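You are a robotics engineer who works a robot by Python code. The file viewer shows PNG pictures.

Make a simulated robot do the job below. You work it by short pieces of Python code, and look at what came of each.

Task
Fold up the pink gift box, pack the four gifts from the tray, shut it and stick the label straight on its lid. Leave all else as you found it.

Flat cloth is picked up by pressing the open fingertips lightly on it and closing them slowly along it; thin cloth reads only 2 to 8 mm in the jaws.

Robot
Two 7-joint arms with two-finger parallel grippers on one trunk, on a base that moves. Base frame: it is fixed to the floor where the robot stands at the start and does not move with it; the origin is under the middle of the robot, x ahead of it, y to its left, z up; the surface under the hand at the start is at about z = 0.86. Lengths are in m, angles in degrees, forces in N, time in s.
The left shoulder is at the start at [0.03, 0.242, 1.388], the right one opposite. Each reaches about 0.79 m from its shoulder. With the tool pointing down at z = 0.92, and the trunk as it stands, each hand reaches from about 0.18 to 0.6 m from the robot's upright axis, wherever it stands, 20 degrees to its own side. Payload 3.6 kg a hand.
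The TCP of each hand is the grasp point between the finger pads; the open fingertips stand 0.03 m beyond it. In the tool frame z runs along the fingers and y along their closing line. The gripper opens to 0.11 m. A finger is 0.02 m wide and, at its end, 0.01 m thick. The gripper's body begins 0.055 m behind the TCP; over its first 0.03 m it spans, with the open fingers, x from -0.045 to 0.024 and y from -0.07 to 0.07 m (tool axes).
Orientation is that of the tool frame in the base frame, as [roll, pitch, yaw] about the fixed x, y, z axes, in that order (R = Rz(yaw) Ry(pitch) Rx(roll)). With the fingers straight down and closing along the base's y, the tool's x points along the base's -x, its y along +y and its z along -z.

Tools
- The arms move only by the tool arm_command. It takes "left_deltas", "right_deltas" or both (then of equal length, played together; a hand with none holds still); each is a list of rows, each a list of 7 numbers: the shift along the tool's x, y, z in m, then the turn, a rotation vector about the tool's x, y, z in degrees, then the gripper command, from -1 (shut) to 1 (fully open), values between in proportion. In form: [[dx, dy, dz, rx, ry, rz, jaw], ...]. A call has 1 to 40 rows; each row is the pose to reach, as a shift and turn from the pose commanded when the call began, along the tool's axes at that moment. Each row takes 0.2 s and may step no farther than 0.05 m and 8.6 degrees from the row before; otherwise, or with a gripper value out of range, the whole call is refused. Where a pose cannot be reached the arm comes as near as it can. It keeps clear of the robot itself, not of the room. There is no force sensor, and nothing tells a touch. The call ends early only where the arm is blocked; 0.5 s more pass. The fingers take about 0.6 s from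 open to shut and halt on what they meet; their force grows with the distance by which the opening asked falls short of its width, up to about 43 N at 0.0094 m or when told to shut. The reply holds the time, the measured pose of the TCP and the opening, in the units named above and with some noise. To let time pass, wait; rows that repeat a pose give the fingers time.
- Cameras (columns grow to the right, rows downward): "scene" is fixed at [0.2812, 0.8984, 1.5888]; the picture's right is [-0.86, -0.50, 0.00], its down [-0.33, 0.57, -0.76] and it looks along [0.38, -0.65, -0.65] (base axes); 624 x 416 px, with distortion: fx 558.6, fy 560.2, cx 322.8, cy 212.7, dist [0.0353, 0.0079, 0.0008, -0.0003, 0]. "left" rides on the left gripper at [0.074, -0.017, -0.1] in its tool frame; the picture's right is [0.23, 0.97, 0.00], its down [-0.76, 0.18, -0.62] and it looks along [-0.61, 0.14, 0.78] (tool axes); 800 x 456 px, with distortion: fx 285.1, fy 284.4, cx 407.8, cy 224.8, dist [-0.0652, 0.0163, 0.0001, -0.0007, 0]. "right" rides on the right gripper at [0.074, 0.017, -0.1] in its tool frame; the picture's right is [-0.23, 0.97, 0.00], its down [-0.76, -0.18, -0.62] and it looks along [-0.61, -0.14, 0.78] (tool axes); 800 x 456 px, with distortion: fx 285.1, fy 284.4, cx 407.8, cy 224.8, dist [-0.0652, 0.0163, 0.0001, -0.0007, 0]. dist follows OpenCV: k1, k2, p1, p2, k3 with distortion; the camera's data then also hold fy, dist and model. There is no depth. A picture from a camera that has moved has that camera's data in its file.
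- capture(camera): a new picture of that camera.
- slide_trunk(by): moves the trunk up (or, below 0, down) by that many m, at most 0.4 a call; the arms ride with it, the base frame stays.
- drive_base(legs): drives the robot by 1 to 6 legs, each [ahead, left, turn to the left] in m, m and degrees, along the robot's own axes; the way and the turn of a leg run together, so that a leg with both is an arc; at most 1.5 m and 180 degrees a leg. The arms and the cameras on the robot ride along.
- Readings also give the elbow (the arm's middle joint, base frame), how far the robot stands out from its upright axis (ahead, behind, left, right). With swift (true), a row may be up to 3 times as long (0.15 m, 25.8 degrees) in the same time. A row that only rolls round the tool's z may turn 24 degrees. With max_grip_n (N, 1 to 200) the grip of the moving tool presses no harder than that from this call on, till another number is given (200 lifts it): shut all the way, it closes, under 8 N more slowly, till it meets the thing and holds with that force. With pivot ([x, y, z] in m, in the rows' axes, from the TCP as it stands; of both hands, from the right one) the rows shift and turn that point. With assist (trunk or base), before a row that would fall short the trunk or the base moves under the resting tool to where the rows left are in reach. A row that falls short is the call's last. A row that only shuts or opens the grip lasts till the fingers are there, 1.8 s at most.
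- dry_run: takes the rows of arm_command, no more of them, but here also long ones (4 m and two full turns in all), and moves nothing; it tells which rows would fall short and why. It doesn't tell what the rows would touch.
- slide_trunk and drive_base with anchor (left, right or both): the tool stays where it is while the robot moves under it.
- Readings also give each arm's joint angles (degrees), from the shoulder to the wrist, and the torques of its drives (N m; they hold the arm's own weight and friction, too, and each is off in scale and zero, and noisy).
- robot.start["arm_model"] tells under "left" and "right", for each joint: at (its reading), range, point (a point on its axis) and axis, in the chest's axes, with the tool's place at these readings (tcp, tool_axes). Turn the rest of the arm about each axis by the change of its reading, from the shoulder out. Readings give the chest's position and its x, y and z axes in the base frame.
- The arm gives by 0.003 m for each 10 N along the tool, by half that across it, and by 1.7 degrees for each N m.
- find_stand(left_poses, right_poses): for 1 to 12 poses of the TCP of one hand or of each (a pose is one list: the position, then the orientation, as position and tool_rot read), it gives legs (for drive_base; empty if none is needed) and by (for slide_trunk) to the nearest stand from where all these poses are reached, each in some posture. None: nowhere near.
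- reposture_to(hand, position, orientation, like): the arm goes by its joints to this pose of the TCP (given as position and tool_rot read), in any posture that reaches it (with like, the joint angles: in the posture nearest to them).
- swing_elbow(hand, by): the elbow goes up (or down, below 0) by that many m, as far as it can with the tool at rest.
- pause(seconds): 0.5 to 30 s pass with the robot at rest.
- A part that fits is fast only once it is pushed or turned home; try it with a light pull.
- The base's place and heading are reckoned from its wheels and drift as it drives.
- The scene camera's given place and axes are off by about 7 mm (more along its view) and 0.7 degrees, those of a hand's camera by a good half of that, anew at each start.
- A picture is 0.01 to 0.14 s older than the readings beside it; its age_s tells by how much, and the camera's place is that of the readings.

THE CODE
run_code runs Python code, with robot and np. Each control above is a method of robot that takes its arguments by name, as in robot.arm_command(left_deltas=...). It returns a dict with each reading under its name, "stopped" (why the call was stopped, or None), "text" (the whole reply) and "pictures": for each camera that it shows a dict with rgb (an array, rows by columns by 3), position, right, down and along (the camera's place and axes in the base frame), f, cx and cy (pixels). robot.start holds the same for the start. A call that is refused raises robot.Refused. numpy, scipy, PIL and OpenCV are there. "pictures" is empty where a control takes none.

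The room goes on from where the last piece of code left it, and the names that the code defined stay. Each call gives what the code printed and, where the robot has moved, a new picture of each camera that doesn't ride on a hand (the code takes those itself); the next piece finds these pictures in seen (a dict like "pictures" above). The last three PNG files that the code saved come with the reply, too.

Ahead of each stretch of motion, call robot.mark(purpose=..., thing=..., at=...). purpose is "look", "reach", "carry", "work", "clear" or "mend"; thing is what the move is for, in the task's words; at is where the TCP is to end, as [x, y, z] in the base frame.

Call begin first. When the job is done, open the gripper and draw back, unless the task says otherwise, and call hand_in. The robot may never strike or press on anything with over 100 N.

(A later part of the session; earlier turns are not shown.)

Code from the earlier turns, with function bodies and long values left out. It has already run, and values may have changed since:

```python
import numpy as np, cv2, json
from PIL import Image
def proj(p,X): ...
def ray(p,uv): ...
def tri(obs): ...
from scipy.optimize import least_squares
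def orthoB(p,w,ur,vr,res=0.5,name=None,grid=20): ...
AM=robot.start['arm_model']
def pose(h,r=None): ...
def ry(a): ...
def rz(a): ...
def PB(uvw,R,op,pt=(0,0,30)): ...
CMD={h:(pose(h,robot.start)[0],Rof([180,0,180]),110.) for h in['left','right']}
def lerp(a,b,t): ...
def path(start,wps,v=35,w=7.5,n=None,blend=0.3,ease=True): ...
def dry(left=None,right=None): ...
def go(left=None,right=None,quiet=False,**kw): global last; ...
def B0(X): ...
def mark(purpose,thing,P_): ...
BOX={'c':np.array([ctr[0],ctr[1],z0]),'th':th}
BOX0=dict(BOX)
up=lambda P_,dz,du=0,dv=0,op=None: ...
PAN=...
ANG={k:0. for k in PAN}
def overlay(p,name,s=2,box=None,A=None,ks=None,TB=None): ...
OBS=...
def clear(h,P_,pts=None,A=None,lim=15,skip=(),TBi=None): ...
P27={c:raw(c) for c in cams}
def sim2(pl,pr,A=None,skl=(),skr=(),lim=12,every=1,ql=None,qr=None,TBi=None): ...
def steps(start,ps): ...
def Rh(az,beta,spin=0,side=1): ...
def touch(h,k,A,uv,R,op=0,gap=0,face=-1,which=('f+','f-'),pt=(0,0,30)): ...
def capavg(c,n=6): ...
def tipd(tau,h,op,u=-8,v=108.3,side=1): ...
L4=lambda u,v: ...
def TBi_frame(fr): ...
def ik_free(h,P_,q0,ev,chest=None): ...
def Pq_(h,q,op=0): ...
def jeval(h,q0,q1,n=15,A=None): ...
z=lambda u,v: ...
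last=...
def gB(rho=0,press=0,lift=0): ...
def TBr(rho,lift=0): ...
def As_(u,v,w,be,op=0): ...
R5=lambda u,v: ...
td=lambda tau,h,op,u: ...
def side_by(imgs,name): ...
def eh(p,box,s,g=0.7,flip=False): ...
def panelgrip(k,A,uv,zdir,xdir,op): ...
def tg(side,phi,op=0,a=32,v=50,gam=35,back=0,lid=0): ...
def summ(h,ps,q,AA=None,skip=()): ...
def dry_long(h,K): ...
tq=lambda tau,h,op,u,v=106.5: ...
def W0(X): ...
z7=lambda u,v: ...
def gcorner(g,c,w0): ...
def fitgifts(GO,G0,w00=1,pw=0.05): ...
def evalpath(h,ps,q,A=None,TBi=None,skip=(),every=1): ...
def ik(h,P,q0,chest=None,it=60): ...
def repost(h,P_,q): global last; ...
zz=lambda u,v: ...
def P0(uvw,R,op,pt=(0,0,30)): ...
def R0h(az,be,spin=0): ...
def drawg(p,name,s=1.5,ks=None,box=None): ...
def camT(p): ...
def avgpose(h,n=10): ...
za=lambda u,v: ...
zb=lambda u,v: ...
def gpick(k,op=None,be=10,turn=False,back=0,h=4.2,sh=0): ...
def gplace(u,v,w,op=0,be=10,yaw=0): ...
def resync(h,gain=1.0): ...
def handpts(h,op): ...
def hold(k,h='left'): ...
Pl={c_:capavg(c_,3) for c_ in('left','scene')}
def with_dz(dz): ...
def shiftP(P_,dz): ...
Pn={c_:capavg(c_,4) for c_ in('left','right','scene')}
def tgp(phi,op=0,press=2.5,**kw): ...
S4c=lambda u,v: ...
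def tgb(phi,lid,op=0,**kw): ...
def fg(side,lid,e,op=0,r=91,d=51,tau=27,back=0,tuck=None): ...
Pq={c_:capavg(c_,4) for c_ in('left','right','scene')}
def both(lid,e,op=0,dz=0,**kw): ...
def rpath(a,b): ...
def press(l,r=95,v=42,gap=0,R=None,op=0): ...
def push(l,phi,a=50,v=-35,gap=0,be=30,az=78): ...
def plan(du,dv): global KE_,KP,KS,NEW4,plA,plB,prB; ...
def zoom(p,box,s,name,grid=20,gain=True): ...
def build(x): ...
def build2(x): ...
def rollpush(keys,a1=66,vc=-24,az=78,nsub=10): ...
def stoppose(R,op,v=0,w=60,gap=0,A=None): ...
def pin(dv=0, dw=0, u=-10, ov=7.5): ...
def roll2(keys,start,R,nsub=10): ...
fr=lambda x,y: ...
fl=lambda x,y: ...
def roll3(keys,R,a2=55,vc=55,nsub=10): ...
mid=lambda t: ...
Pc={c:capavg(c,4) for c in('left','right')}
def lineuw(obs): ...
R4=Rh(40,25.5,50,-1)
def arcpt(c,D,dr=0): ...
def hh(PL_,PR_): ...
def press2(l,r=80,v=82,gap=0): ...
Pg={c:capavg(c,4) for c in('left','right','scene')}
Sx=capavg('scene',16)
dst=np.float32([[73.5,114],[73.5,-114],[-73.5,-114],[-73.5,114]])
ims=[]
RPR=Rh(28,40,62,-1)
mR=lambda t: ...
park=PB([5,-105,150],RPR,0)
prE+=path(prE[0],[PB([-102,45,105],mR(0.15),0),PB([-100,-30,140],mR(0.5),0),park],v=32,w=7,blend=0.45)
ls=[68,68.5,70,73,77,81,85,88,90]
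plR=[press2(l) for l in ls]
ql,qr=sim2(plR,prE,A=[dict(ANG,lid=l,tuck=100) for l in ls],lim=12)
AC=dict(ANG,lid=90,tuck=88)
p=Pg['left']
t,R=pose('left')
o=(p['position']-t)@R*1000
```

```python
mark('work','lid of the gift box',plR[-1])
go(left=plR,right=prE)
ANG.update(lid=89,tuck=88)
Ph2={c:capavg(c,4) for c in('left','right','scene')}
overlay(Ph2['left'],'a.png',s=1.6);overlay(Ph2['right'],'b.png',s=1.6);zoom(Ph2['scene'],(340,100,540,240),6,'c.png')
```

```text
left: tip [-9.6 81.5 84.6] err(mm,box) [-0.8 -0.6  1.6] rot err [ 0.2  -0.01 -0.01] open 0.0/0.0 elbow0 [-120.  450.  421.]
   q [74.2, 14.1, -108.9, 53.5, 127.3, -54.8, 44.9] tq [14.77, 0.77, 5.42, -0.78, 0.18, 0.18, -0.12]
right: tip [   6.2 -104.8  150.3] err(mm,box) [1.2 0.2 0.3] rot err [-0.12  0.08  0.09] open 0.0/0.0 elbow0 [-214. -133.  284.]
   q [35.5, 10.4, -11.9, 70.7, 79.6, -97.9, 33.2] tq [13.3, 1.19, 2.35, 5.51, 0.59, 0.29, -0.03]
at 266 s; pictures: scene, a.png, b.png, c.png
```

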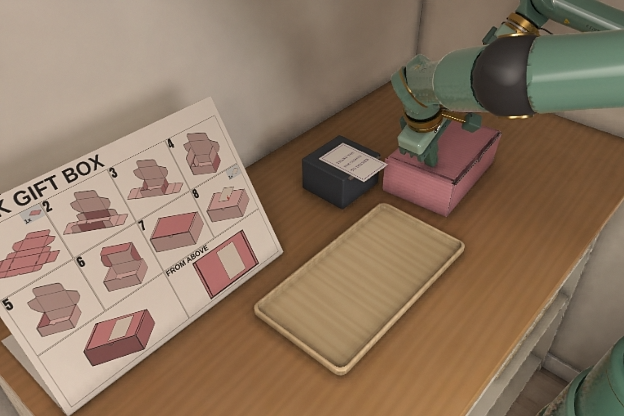

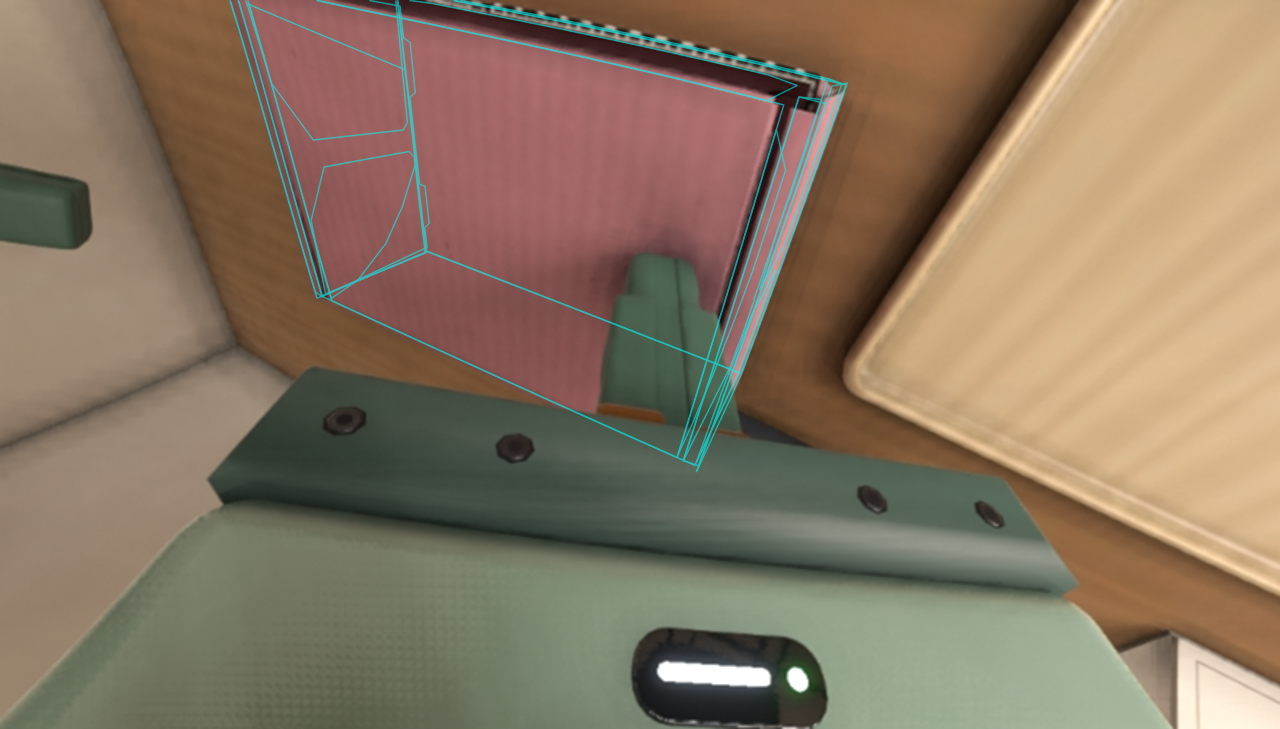

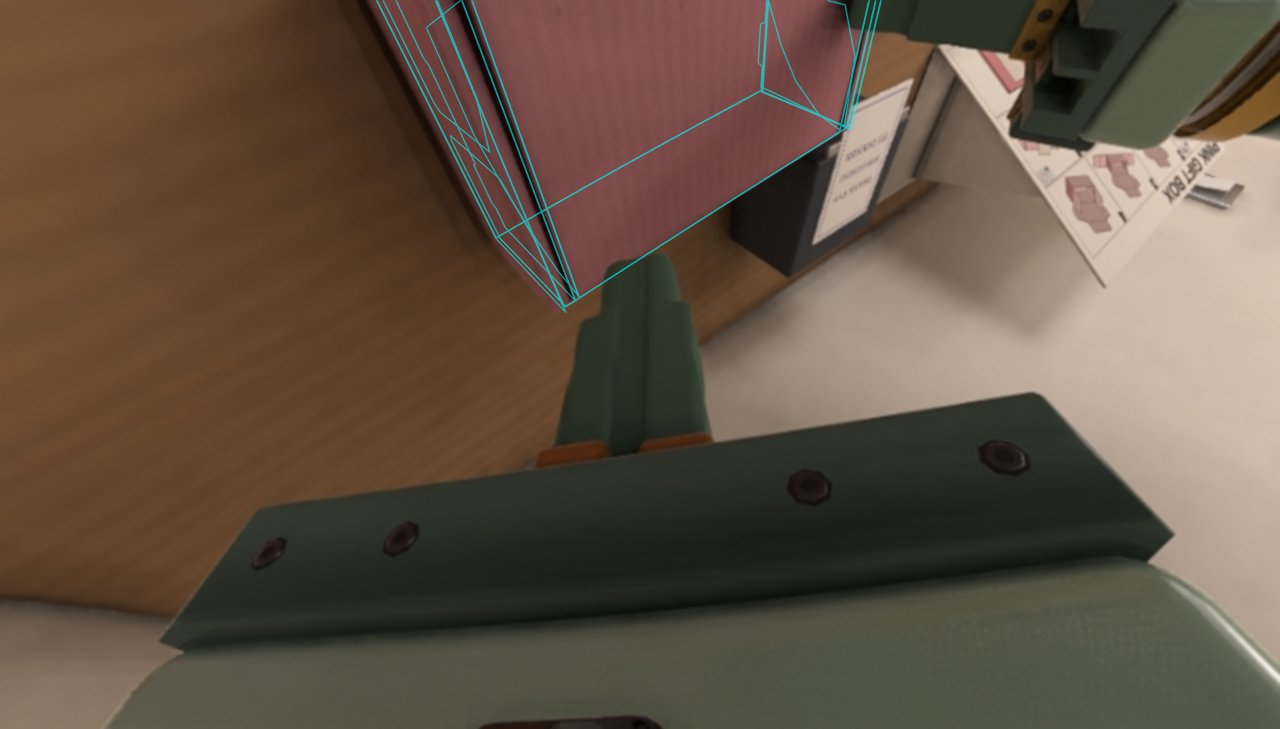

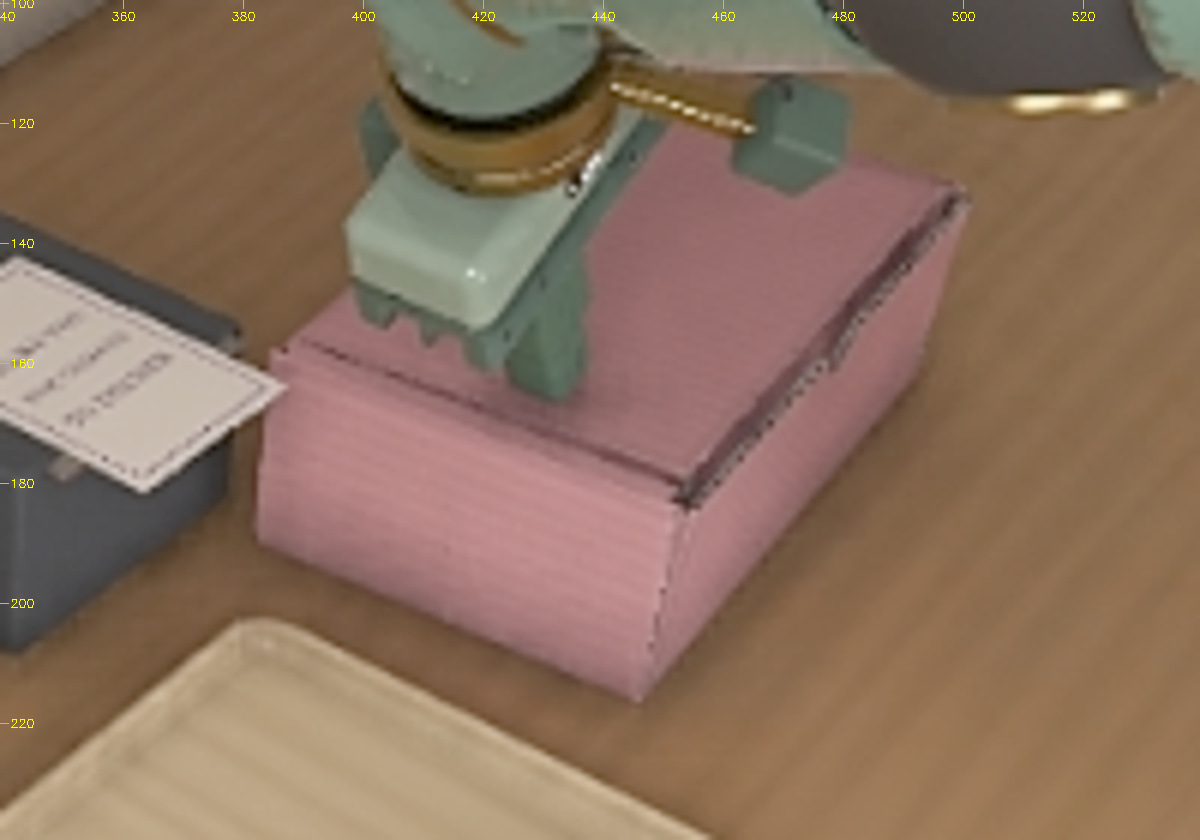

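```python
p90=CMD['left']
mark('work','lid of the gift box',up(p90,-6))
go(left=[up(p90,-3.5),up(p90,-6.5,dv=1)])
Pi={c:capavg(c,4) for c in('left','scene')}
a=zoom(Ph2['left'],(200,0,560,160),4,None);b=zoom(Pi['left'],(200,0,560,160),4,None);Image.fromarray(np.vstack([a,b])).save('a.png')
zoom(Pi['scene'],(340,100,540,240),6,'c.png')
```

```text
left: tip [-9.1 82.5 78.9] err(mm,box) [-0.4 -0.5  2.4] rot err [-0.01 -0.1  -0.11] open 0.0/0.0 elbow0 [-122.  449.  416.]
   q [73.3, 13.8, -108.4, 52.3, 127.2, -54.6, 43.9] tq [13.9, 3.12, 4.24, -0.94, -0.01, -0.06, -0.1]
at 266 s; pictures: scene, a.png, c.png
```

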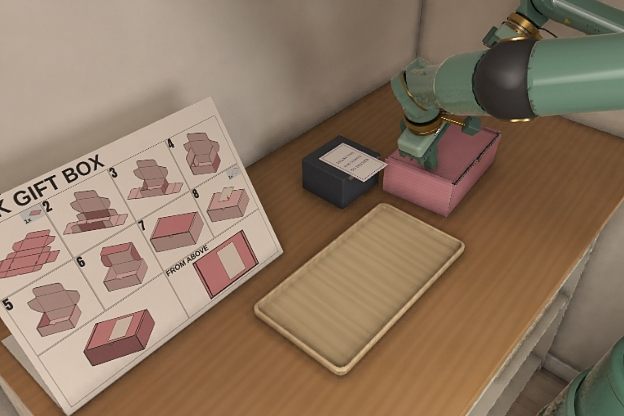

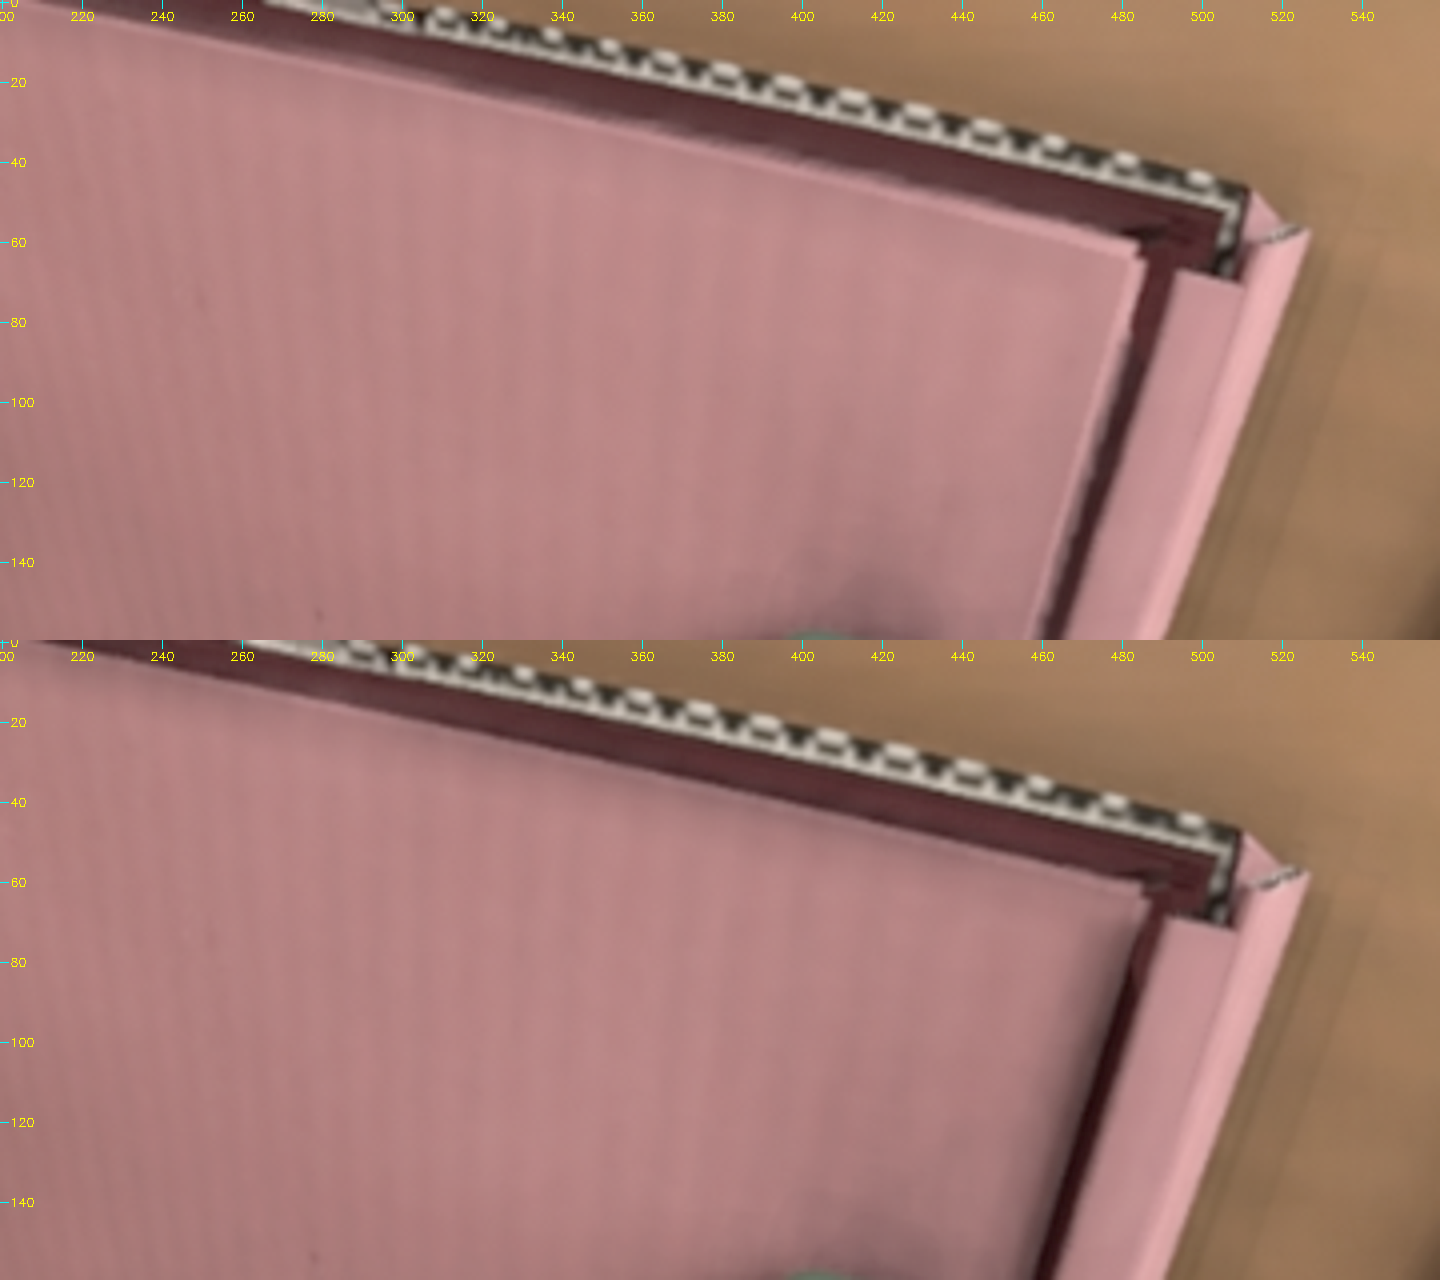

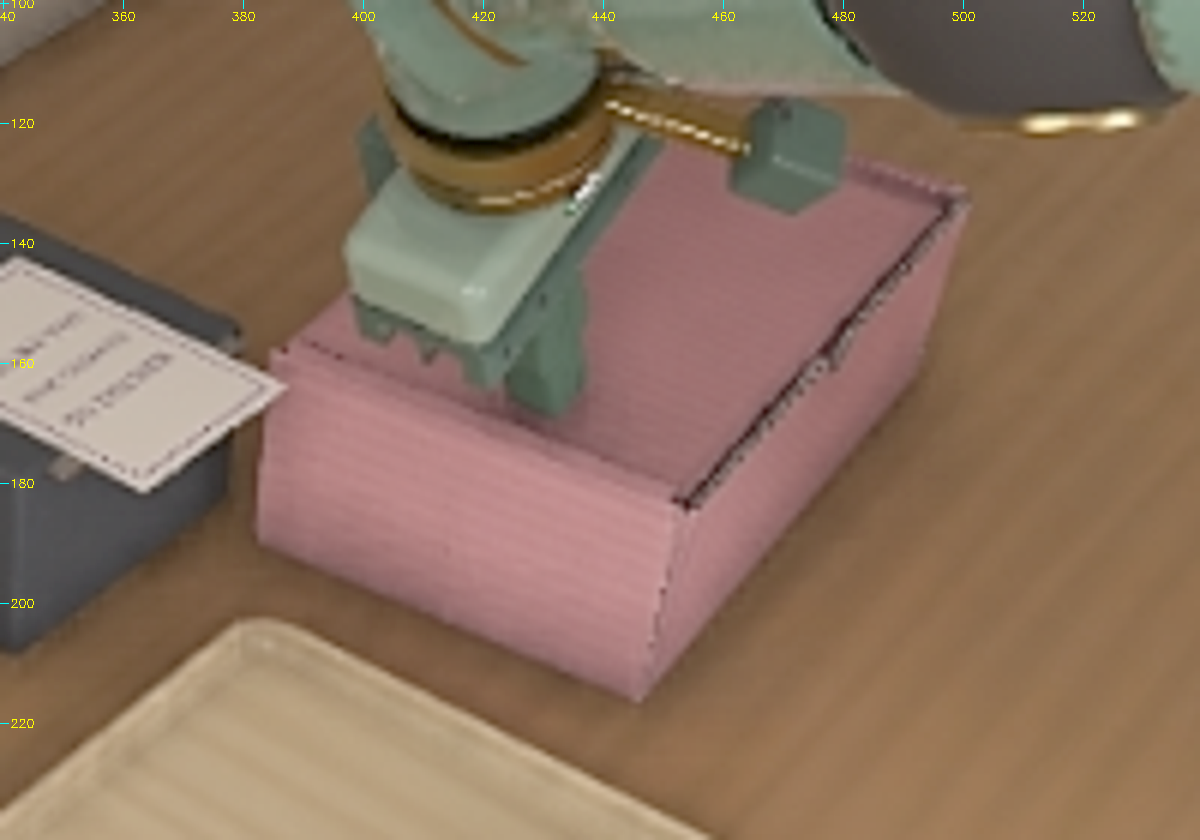

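```python
ANG.update(lid=91.5,tuck=86);OBS.pop('gifts',None)
def RL(psi,p,th=None):
    th=BOX0['th'] if th is None else th;a,b=np.radians([psi,p])
    z=np.array([np.cos(b)*np.cos(a),-np.cos(b)*np.sin(a),-np.sin(b)]);x=np.array([np.sin(a),np.cos(a),0]);return rz(np.degrees(th))@np.c_[x,np.cross(z,x),z]
q0=np.array(last['left_joint angles'],float);rg=np.array(AM['left']['range'])
def show(ps,q,h='left',A=None,lim=12,every=2,skip=()):
    rg=np.array(AM[h]['range'])
    for i,P_ in enumerate(ps):
        q1,e,pts=ik(h,P_,q);dq=np.abs(q1-q).max();q=q1;mg=np.minimum(q-rg[:,0],rg[:,1]-q)
        if i%every==every-1 or i==len(ps)-1 or e>1e-3: print(i,B0(P_[0]+P_[1]@[0,0,.03]).round(0),f'e{e*1000:.0f} dq{dq:.0f} m{mg.min():.0f}j{mg.argmin()+1}',q.round(0),'el',B0(pts[3]).round(0),'wr',B0(pts[5]).round(0),clear(h,P_,pts,A,lim,skip))
    return q
PSI,PIT=18,9
pre=P0([135,316,76],RL(PSI,PIT),26)
mR=lambda t:lerp((np.zeros(3),CMD['left'][1],0),(np.zeros(3),pre[1],0),t)[1]
print('total turn',steps(CMD['left'],[pre]))
plS=path(CMD['left'],[up(CMD['left'],40),P0([100,275,150],mR(0.45),10),P0([112,318,105],mR(0.85),26),pre],v=32,w=8.2,blend=0.4)
qa=show(plS,q0,every=1)
print(dry(left=plS))
```

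```text
total turn [[101.09934462 139.23321705]]
0 [ 92. 216.  93.] e0 dq3 m37j5 [  75.   15. -109.   55.  127.  -55.   46.] el [-119.  456.  428.] wr [ 88. 305. 294.] {'f+:lid': 12}
1 [ 92. 221. 114.] e0 dq7 m35j3 [  80.   17. -112.   63.  122.  -53.   50.] el [-115.  469.  451.] wr [ 81. 302. 318.] {}
2 [ 93. 229. 120.] e0 dq8 m31j3 [  83.   18. -116.   69.  115.  -50.   52.] el [-113.  475.  468.] wr [ 68. 296. 328.] {}
3 [ 94. 236. 125.] e0 dq8 m27j3 [  86.   19. -120.   74.  106.  -47.   56.] el [-111.  478.  483.] wr [ 54. 292. 334.] {}
4 [ 95. 244. 129.] e0 dq9 m23j3 [  89.   19. -124.   79.   97.  -45.   60.] el [-110.  479.  497.] wr [ 40. 289. 338.] {}
5 [ 96. 251. 133.] e0 dq10 m20j3 [  92.   19. -127.   83.   87.  -44.   66.] el [-109.  479.  508.] wr [ 25. 286. 339.] {}
6 [ 97. 258. 137.] e0 dq10 m18j3 [  93.   19. -129.   87.   76.  -45.   72.] el [-109.  480.  515.] wr [ 10. 285. 338.] {}
7 [ 99. 265. 140.] e0 dq10 m16j3 [  94.   19. -131.   90.   66.  -48.   77.] el [-110.  483.  517.] wr [ -5. 285. 333.] {}
8 [100. 272. 141.] e0 dq9 m15j3 [  93.   20. -132.   93.   57.  -51.   81.] el [-111.  486.  514.] wr [-19. 287. 325.] {}
9 [102. 279. 140.] e0 dq9 m14j3 [  92.   20. -133.   95.   49.  -55.   84.] el [-112.  490.  509.] wr [-33. 291. 314.] {}
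10 [104. 285. 138.] e0 dq8 m13j3 [  91.   21. -134.   97.   41.  -59.   86.] el [-114.  493.  500.] wr [-45. 296. 299.] {}
11 [105. 292. 133.] e0 dq8 m12j3 [  89.   21. -135.   97.   33.  -63.   87.] el [-115.  496.  489.] wr [-57. 303. 281.] {}
12 [107. 298. 127.] e0 dq8 m10j3 [  86.   22. -137.   97.   25.  -66.   88.] el [-118.  497.  477.] wr [-67. 311. 261.] {}
13 [109. 303. 121.] e0 dq7 m9j3 [  84.   22. -138.   95.   17.  -70.   89.] el [-120.  498.  464.] wr [-76. 321. 240.] {}
14 [111. 309. 115.] e0 dq7 m7j3 [  82.   22. -140.   93.   10.  -72.   90.] el [-123.  498.  451.] wr [-83. 332. 218.] {}
15 [113. 313. 108.] e0 dq7 m5j3 [  79.   21. -142.   90.    3.  -75.   90.] el [-127.  497.  437.] wr [-87. 344. 195.] {}
16 [117. 316. 101.] e0 dq7 m3j3 [  76.   21. -144.   85.   -4.  -76.   90.] el [-132.  496.  421.] wr [-88. 357. 171.] {}
17 [123. 317.  91.] e0 dq7 m3j3 [  72.   20. -144.   78.  -11.  -77.   91.] el [-137.  490.  403.] wr [-84. 368. 146.] {}
18 [132. 316.  80.] e0 dq9 m2j3 [  68.   18. -145.   70.  -18.  -77.   91.] el [-145.  481.  382.] wr [-76. 379. 120.] {'body:tray': 11}
19 [135. 316.  76.] e0 dq4 m2j3 [  66.   17. -145.   66.  -21.  -77.   92.] el [-148.  477.  373.] wr [-72. 383. 110.] {'body:tray': 5}
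every row is in reach
at 266 s; pictures: scene
```

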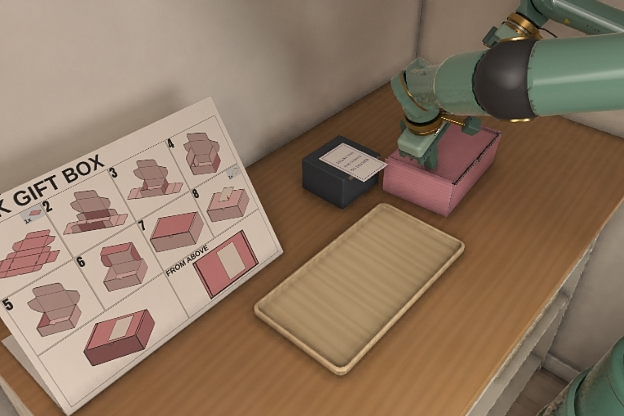

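```python
grasp=P0([175,303,75],RL(PSI,PIT),0)
place=PB([-42,-16,100],RL(PSI,PIT,BOX['th']),0)
rng=np.random.default_rng(0)
for nm,P_ in(('pre',pre),('grasp',grasp),('place',place)):
    S=[]
    for _ in range(120):
        q,e,pts=ik('left',P_,rng.uniform(rg[:,0],rg[:,1]))
        if e<2e-4: S.append((q,pts))
    print(nm)
    seen_=set()
    for q,pts in sorted(S,key=lambda s:(np.sign(s[0][5]),s[0][2])):
        key=(np.sign(q[5]),int(q[2]//20))
        if key in seen_: continue
        seen_.add(key);mg=np.minimum(q-rg[:,0],rg[:,1]-q);print('  ',q.round(0),f'm{mg.min():.0f}j{mg.argmin()+1}','el',B0(pts[3]).round(0),'wr',B0(pts[5]).round(0))
carryL=path(grasp,[up(grasp,35,du=-15),up(place,25),place],v=32,w=8)
show([grasp]+carryL,qa,every=2)
```

```text
pre
   [  67.   17. -146.   66.  -20.  -77.   93.] m1j3 el [-147.  475.  375.] wr [-72. 383. 110.]
   [  64.   19. -140.   66.  -25.  -74.   89.] m7j3 el [-155.  487.  367.] wr [-72. 383. 110.]
   [  50.   28. -108.   66.  -49.  -57.   72.] m39j3 el [-202.  524.  327.] wr [-72. 383. 110.]
   [ 44.  29. -96.  66. -58. -50.  66.] m51j3 el [-221.  529.  311.] wr [-72. 383. 110.]
   [ 35.  29. -78.  66. -71. -40.  60.] m52j2 el [-250.  527.  288.] wr [-72. 383. 110.]
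   [ 24.  25. -57.  66. -90. -28.  57.] m48j2 el [-284.  511.  261.] wr [-72. 383. 110.]
   [  14.   15.  -31.   66. -139.  -13.   77.] m25j5 el [-320.  469.  233.] wr [-72. 383. 110.]
   [ 11.   9. -18.  66. 164. -11. 122.] m0j5 el [-333.  438.  223.] wr [-72. 383. 110.]
   [ 10.  -2.   0.  66. 114. -21. 160.] m12j7 el [-340.  387.  220.] wr [-72. 383. 110.]
   [ 17. -23.  38.  66.  86. -48. 168.] m0j2 el [-313.  297.  245.] wr [-72. 383. 110.]
   [ 66. -22. 144.  66.  39. -91. 141.] m1j2 el [-154.  301.  376.] wr [-72. 383. 110.]
   [  67.   16. -147.   66.  117.   77. -131.] m0j3 el [-146.  474.  375.] wr [-72. 383. 111.]
   [  51.   28. -109.   66.  101.   58. -139.] m33j7 el [-200.  523.  329.] wr [-72. 383. 111.]
   [  40.   30.  -89.   66.   93.   46. -140.] m32j7 el [-233.  529.  301.] wr [-72. 383. 111.]
   [  14.   14.  -29.   66.   28.   12. -104.] m37j2 el [-322.  464.  231.] wr [-72. 383. 111.]
   [ 11.   8. -17.  66. -29.  11. -58.] m31j2 el [-334.  434.  223.] wr [-72. 383. 111.]
   [  9.  -2.   0.  66. -76.  21. -31.] m21j2 el [-340.  388.  219.] wr [-72. 383. 111.]
   [  13.  -18.   27.   66. -110.   41.  -33.] m5j2 el [-325.  319.  234.] wr [-72. 383. 111.]
   [ 67. -21. 146.  66. 163.  92. -95.] m1j5 el [-153.  304.  377.] wr [-72. 383. 111.]
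grasp
   [  65.   11. -147.   53.  -22.  -68.   95.] m0j3 el [-146.  446.  364.] wr [-32. 370. 109.]
   [  56.   19. -120.   53.  -44.  -57.   82.] m27j3 el [-173.  479.  338.] wr [-32. 370. 109.]
   [ 42.  22. -84.  53. -73. -40.  69.] m45j2 el [-217.  491.  296.] wr [-32. 370. 109.]
   [ 38.  21. -76.  53. -80. -36.  67.] m44j2 el [-227.  489.  287.] wr [-32. 370. 109.]
   [  31.   18.  -58.   53. -101.  -26.   68.] m41j2 el [-250.  476.  267.] wr [-32. 370. 109.]
   [  25.   14.  -40.   53. -131.  -18.   78.] m33j5 el [-270.  455.  250.] wr [-32. 370. 109.]
   [ 20.   4. -17.  53. 164. -15. 122.] m0j5 el [-287.  416.  237.] wr [-32. 370. 109.]
   [ 19.  -4.   0.  53. 125. -22. 149.] m19j2 el [-292.  381.  235.] wr [-32. 370. 109.]
   [ 21. -15.  24.  53.  99. -36. 159.] m8j2 el [-285.  334.  246.] wr [-32. 370. 109.]
   [ 26. -21.  43.  53.  86. -46. 160.] m2j2 el [-270.  306.  261.] wr [-32. 370. 109.]
   [ 64. -20. 142.  53.  35. -79. 135.] m3j2 el [-157.  313.  364.] wr [-32. 370. 109.]
   [  64.   13. -142.   53.  118.   67. -124.] m5j3 el [-150.  453.  360.] wr [-32. 370. 110.]
   [  63.   14. -138.   53.  116.   65. -125.] m9j3 el [-154.  459.  357.] wr [-32. 370. 110.]
   [  46.   22.  -94.   53.   92.   45. -131.] m41j7 el [-205.  491.  308.] wr [-32. 370. 110.]
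   [  28.   16.  -49.   53.   55.   22. -120.] m39j2 el [-261.  467.  258.] wr [-32. 370. 110.]
   [  24.   13.  -38.   53.   37.   18. -109.] m36j2 el [-271.  453.  249.] wr [-32. 370. 110.]
   [ 19.  -3.  -2.  53. -62.  21. -44.] m20j2 el [-292.  386.  235.] wr [-32. 370. 110.]
   [ 19.  -6.   6.  53. -76.  25. -40.] m17j2 el [-292.  370.  236.] wr [-32. 370. 110.]
   [  21.  -15.   25.   53. -101.   36.  -39.] m8j2 el [-284.  332.  246.] wr [-32. 370. 110.]
   [  25.  -20.   40.   53. -115.   44.  -43.] m3j2 el [-272.  310.  259.] wr [-32. 370. 110.]
place
   [  66.  -11. -146.   68.   19.  -96.   83.] m1j3 el [-149.  326.  371.] wr [-144.  160.  134.]
   [  61.   -5. -135.   68.    8.  -94.   74.] m12j3 el [-155.  351.  351.] wr [-144.  160.  134.]
   [  53.    1. -118.   68.   -9.  -87.   60.] m24j2 el [-178.  382.  317.] wr [-144.  160.  134.]
   [ 39.   5. -94.  68. -31. -73.  43.] m28j2 el [-225.  401.  273.] wr [-144.  160.  134.]
   [ 25.   4. -71.  68. -53. -57.  29.] m27j2 el [-280.  392.  240.] wr [-144.  160.  134.]
   [ 11.  -5. -44.  68. -81. -36.  18.] m18j2 el [-343.  350.  223.] wr [-144.  160.  134.]
   [  7. -10. -36.  68. -92. -29.  17.] m13j2 el [-360.  331.  223.] wr [-144.  160.  134.]
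   [   1.  -21.  -18.   68. -132.  -15.   32.] m2j2 el [-386.  281.  235.] wr [-144.  160.  134.]
   [  66.  -11. -147.   68.  141.   97. -155.] m0j3 el [-148.  323.  373.] wr [-144.  160.  134.]
   [  60.   -4. -133.   68.  130.   93. -163.] m9j7 el [-157.  356.  347.] wr [-144.  160.  134.]
   [   4.  -15.  -28.   68.   62.   22. -172.] m0j7 el [-375.  308.  227.] wr [-144.  160.  134.]
   [   1.  -22.  -16.   68.   32.   14. -149.] m1j2 el [-389.  274.  238.] wr [-144.  160.  134.]
1 [169. 302.  90.] e0 dq7 m3j3 [  68.   14. -144.   60.  -21.  -70.   91.] el [-141.  461.  379.] wr [-38. 369. 124.] {'f+:label': 12, 'f-:label': 2}
3 [142. 264. 113.] e0 dq4 m7j3 [  71.   15. -140.   73.  -13.  -77.   82.] el [-134.  463.  393.] wr [-66. 327. 147.] {'body:eFL': 7, 'body:oL': 5, 'body:bL': 6}
5 [116. 212. 117.] e0 dq4 m11j3 [  68.   11. -136.   76.   -6.  -84.   75.] el [-135.  439.  382.] wr [-93. 269. 152.] {'body:F': 0, 'body:lid': 8, 'body:tuck': 8, 'body:eFL': 2, 'body:oL': 1, 'body:bL': 3, 'body:iL': 3}
7 [ 91. 160. 121.] e0 dq3 m16j3 [  65.    5. -131.   77.    0.  -90.   71.] el [-141.  407.  367.] wr [-120.  211.  156.] {}
9 [ 69. 114. 112.] e0 dq4 m18j3 [  60.   -2. -129.   71.    3.  -93.   68.] el [-156.  369.  346.] wr [-144.  160.  146.] {}
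10 [ 69. 114. 100.] e0 dq3 m18j3 [  59.   -3. -129.   68.    2.  -92.   69.] el [-162.  363.  339.] wr [-144.  160.  134.] {}
at 266 s; pictures: none, as the robot has not moved
```

```python
def RL2(psi,p,th=None):
    th=BOX0['th'] if th is None else th
    return rz(np.degrees(th))@ry(p)@RL(psi,0,0.)
PSI,PIT=18,4
pre=P0([133,317,76],RL2(PSI,PIT),26)
print((rz(-np.degrees(BOX0['th']))@pre[1]).round(2))
mR=lambda t:lerp((np.zeros(3),CMD['left'][1],0),(np.zeros(3),pre[1],0),t)[1]
w1=up(CMD['left'],38);w1=(w1[0],mR(0.04),0.)
plS=path(CMD['left'],[w1,P0([108,275,140],mR(0.45),10),P0([122,318,104],mR(0.85),26),pre],v=32,w=8.3,blend=0.4)
qa=show(plS,q0,every=3,lim=14);print(steps(CMD['left'],plS).round(1).tolist());print(dry(left=plS))
k=13
mark('reach','label on the dispenser',pre)
go(left=plS[:k])
Pj={c:capavg(c,6) for c in('left','right','scene')}
Image.fromarray(Pj['left']['rgb']).resize((1440,821),Image.BICUBIC).save('a.png');overlay(Pj['right'],'b.png',s=1.6);zoom(Pj['scene'],(300,90,540,240),5,'c.png')
```

```text
[[ 0.31  0.07  0.95]
 [ 0.95 -0.   -0.31]
 [-0.02  1.   -0.07]]
2 [ 96. 230. 117.] e0 dq9 m28j3 [  85.   18. -119.   71.  109.  -47.   55.] el [-111.  471.  474.] wr [ 59. 289. 326.] {}
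5 [102. 255. 128.] e0 dq12 m17j3 [  92.   17. -130.   84.   76.  -43.   74.] el [-107.  472.  509.] wr [ 14. 282. 328.] {}
8 [109. 277. 132.] e0 dq9 m14j3 [  91.   19. -133.   93.   46.  -55.   89.] el [-110.  482.  501.] wr [-30. 287. 303.] {}
11 [116. 297. 123.] e0 dq8 m10j3 [  85.   20. -137.   94.   23.  -68.   94.] el [-116.  488.  468.] wr [-65. 308. 248.] {}
14 [122. 313. 107.] e0 dq7 m4j3 [  77.   19. -143.   86.    2.  -78.   97.] el [-127.  487.  426.] wr [-84. 342. 179.] {}
17 [131. 317.  80.] e0 dq9 m2j3 [  65.   16. -145.   64.  -19.  -82.   98.] el [-152.  473.  365.] wr [-78. 380. 101.] {'body:tray': 2}
18 [133. 317.  76.] e0 dq4 m2j3 [  63.   16. -145.   60.  -22.  -82.   98.] el [-157.  469.  356.] wr [-76. 385.  91.] {'body:table': 13, 'body:tray': -4}
[[17.0, 2.5], [18.8, 7.2], [8.9, 8.0], [7.7, 8.0], [7.4, 8.0], [7.3, 8.0], [7.0, 8.0], [6.7, 8.0], [6.9, 8.0], [7.5, 8.0], [8.6, 8.0], [9.7, 8.0], [9.9, 8.0], [9.9, 8.0], [10.1, 8.0], [10.5, 8.0], [12.1, 8.0], [13.6, 8.0], [5.4, 3.2]]
every row is in reach
left: tip [ 27.4 166.8 117.1] err(mm,box) [ 1.1 -0.1 -0.5] rot err [ 0.45 -0.24 -0.12] open 19.3/19.7 elbow0 [-141.  522.  417.]
   q [73.3, 27.0, -124.2, 91.9, 10.9, -70.6, 80.9] tq [13.24, 2.64, 6.27, -0.05, -0.67, -0.58, -0.15]
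at 269 s; pictures: scene, a.png, b.png, c.png
```

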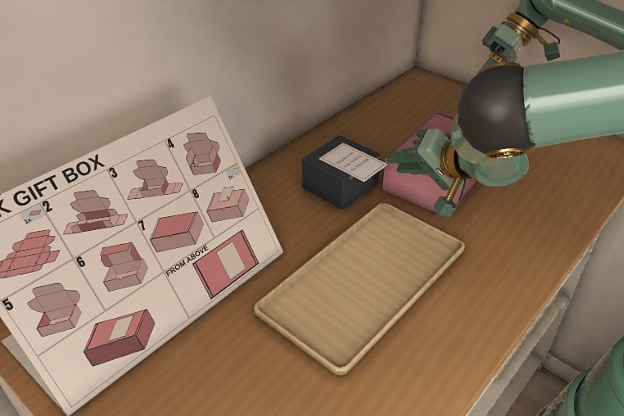

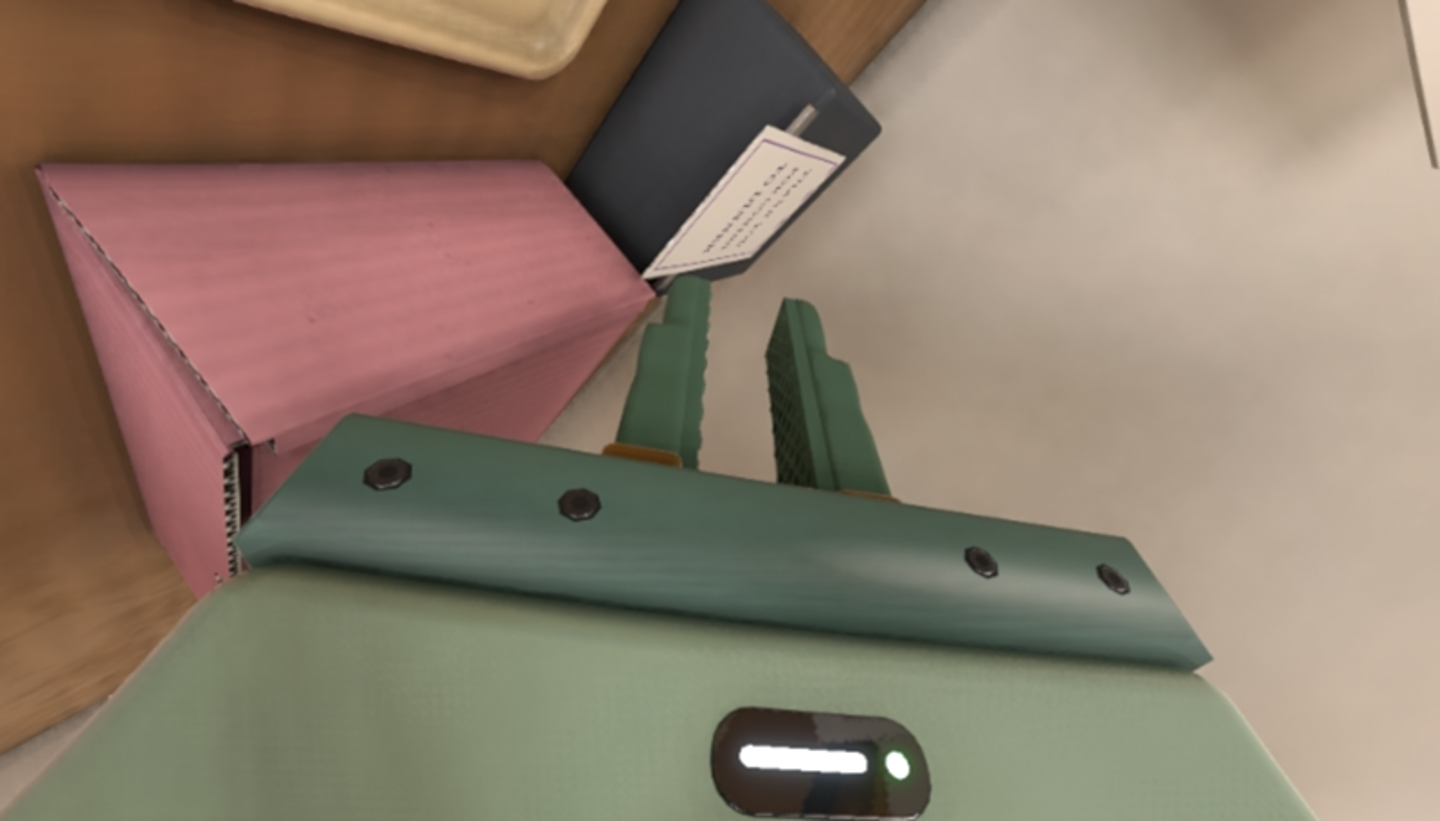

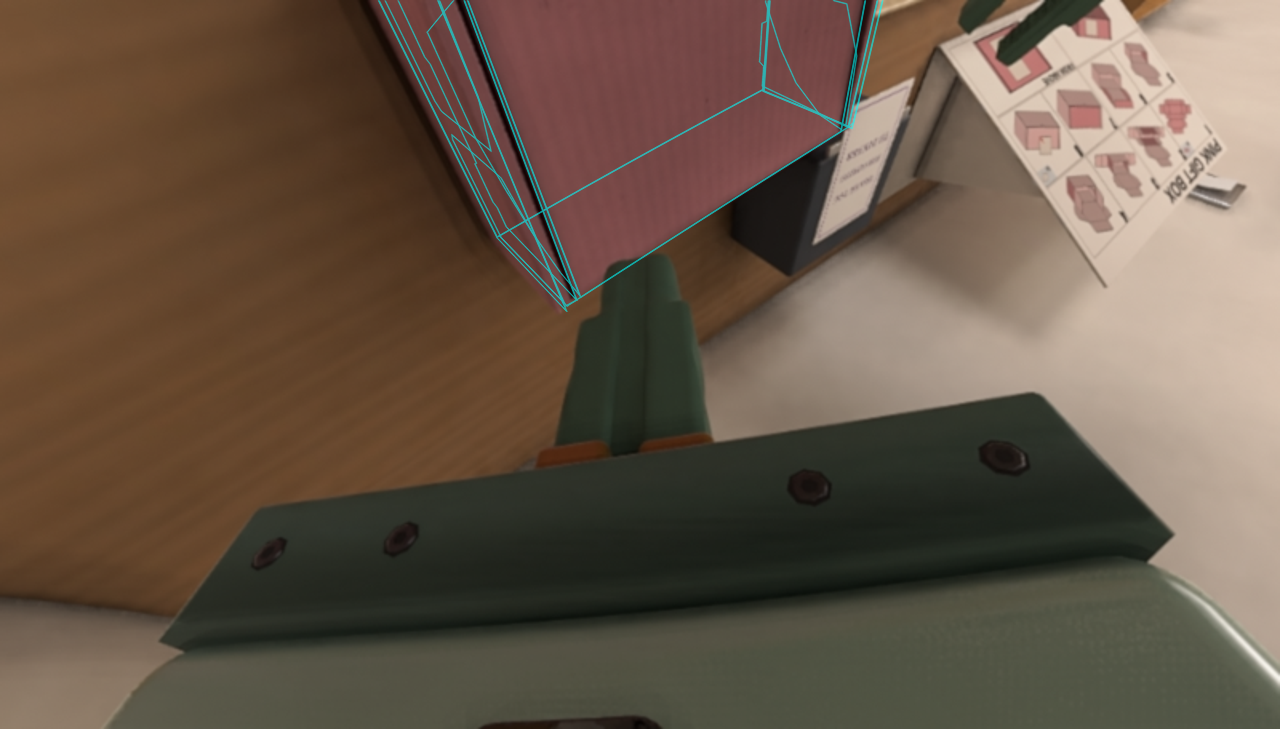

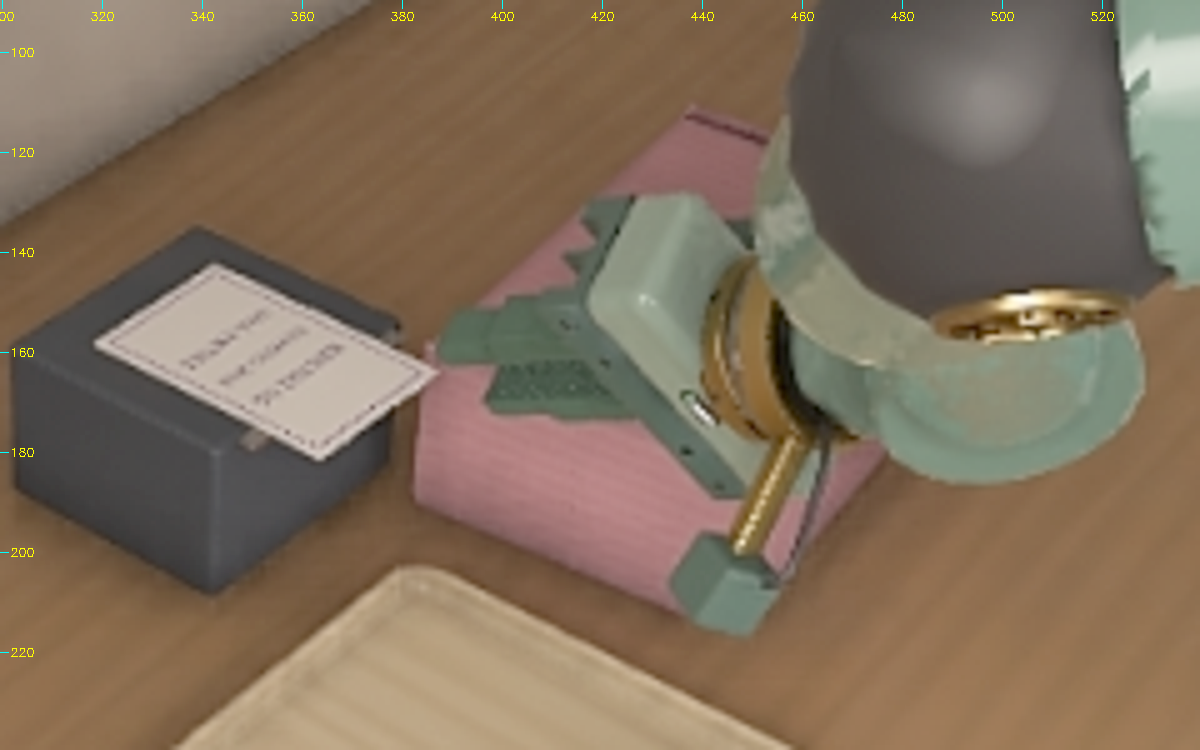

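```python
zoom(Pj['left'],(335,35,505,175),7,'a.png',grid=10);zoom(Pj['right'],(480,35,600,175),7,'b.png',grid=10)
```

```text
at 269 s; pictures: a.png, b.png
```

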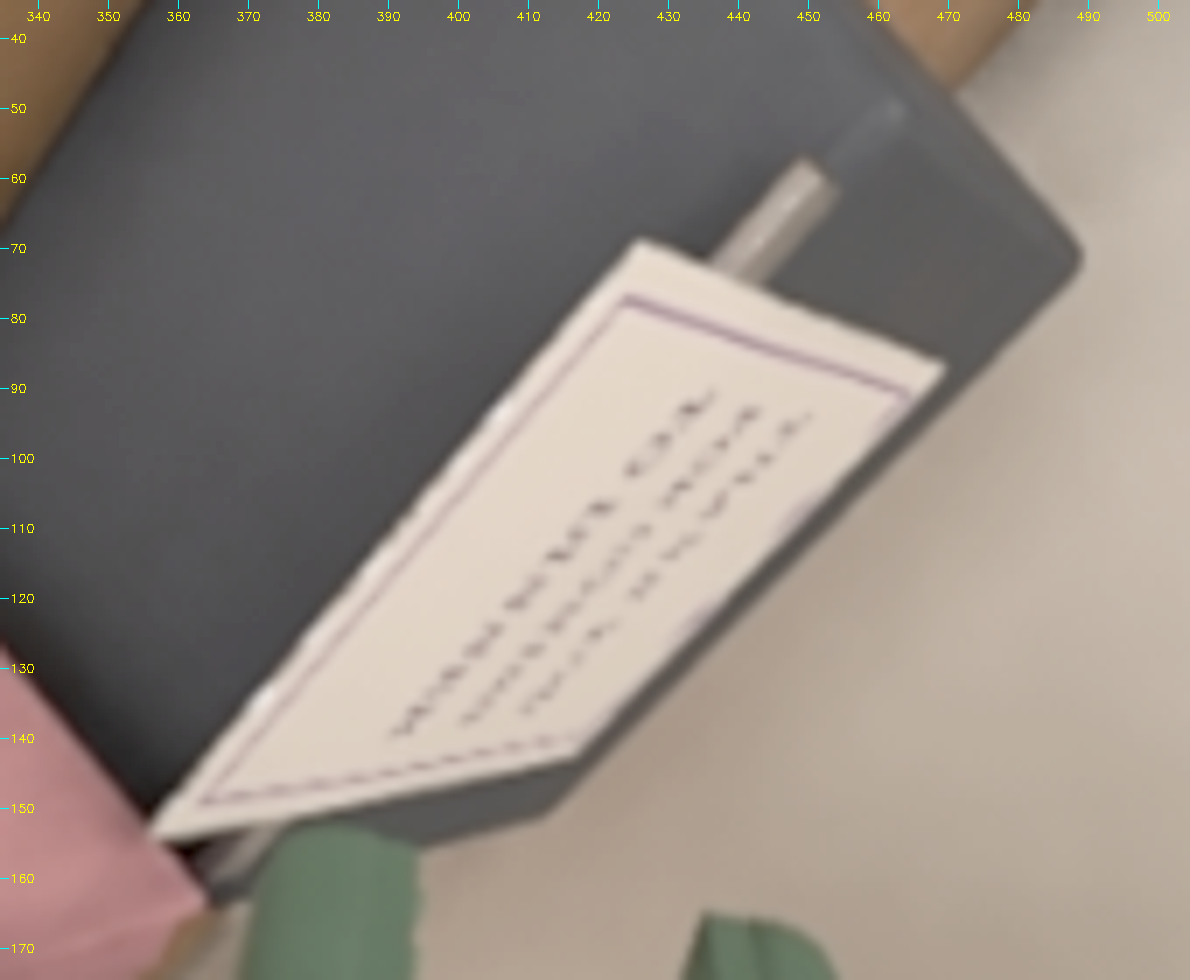

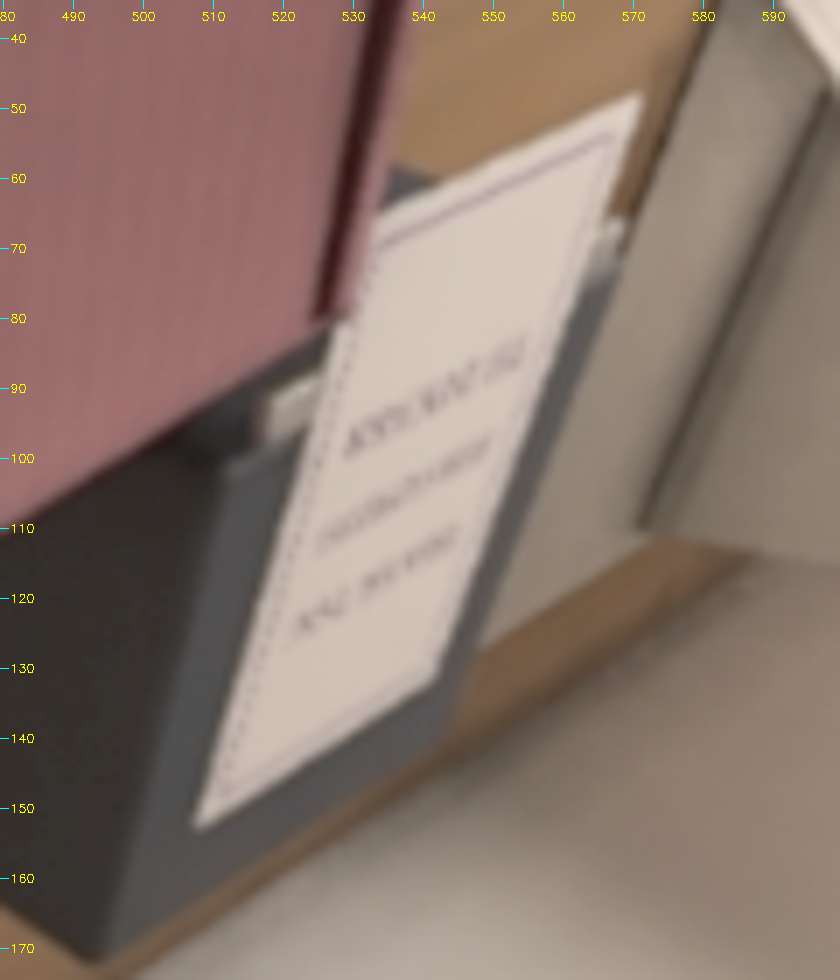

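```python
l_,r_=Pj['left'],Pj['right']
fl=lambda x,y:(x/7+335-0.5,y/7+35-0.5);fr=lambda x,y:(x/7+480-0.5,y/7+35-0.5);fs=lambda x,y:(x/10+290-0.5,y/10+125-0.5)
CL={'FL':[(l_,fl(639,236)),(r_,fr(643,91)),(Sx,fs(739,574))],'BL':[(l_,fl(947,366)),(r_,fr(437,682)),(Sx,fs(287,339))],'BR':[(l_,fl(578,755)),(r_,fr(194,830)),(Sx,fs(531,173))],'FR':[(l_,fl(146,838)),(Sx,fs(980,394))]}
for k,o in CL.items():
    X,e=tri(o);print(k,B0(X).round(1),e, '| hands only',B0(tri(o[:2])[0]).round(1))
SG_={'FL':(-1,1),'BL':(1,1),'BR':(1,-1),'FR':(-1,-1)}
def labpts(x,k): return W0(np.array(x[:3])+rz(x[3])@[SG_[k][0]*x[4]/2,SG_[k][1]*x[5]/2,0])[0]
for use in('all','hands','left'):
    s=least_squares(lambda x:np.r_[np.concatenate([proj(p,labpts(x,k))-px for k,o in CL.items() for p,px in o if use=='all' or (use=='hands' and p is not Sx) or p is l_]),(x[5]-75.5)*(use=='left'),(x[4]-114)*(use=='left')],[216,300,75,0,114,75])
    print(use,s.x.round(1),s.fun.round(1))
X,e=tri([(l_,fl(806,160)),(r_,fr(622,218))]);print('roller left front',B0(X).round(1),e)
```

```text
FL [160.6 336.9  70.8] [array([0. , 0.6]), array([0.2, 0.7]), array([0.2, 0.5])] | hands only [160.2 337.1  70.5]
BL [274.4 337.1  72.6] [array([0.1, 0.9]), array([-0., -0.]), array([-0.1,  0.3])] | hands only [274.8 337.6  72.2]
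BR [275.4 260.4  72.3] [array([-1.,  1.]), array([0.8, 0.7]), array([-0.4,  0.8])] | hands only [276.1 261.4  71.3]
FR [161.1 260.5  71.4] [array([0. , 1.1]), array([-0.2,  0.3])] | hands only [161.1 260.5  71.4]
all [2.179e+02 2.993e+02 7.130e+01 1.000e-01 1.154e+02 7.600e+01] [ 0.6  0.7  0.9  0.4  0.3  0.4 -0.3 -0.3 -0.9  0.1 -0.6  0.7 -0.9 -0.4
  0.7  0.1 -0.8  1.4 -0.2  0.5 -0.1  0.7  0.   0. ]
hands [2.180e+02 2.995e+02 7.110e+01 2.000e-01 1.157e+02 7.580e+01] [ 0.3  0.4  0.8  0.2 -0.2 -0.6 -1.   0.2 -0.6 -0.7  0.7  0.2 -0.2  0.2
  0.   0. ]
left [2.153e+02 3.003e+02 7.200e+01 1.000e-01 1.143e+02 7.510e+01] [ 0.6  0.4 -0.1 -0.5 -0.7 -0.6 -0.1  0.3 -0.4  0.3]
roller left front [184.2 348.9  69.4] [array([0.2, 0.1]), array([-0., -0.])]
at 269 s; pictures: none, as the robot has not moved
```

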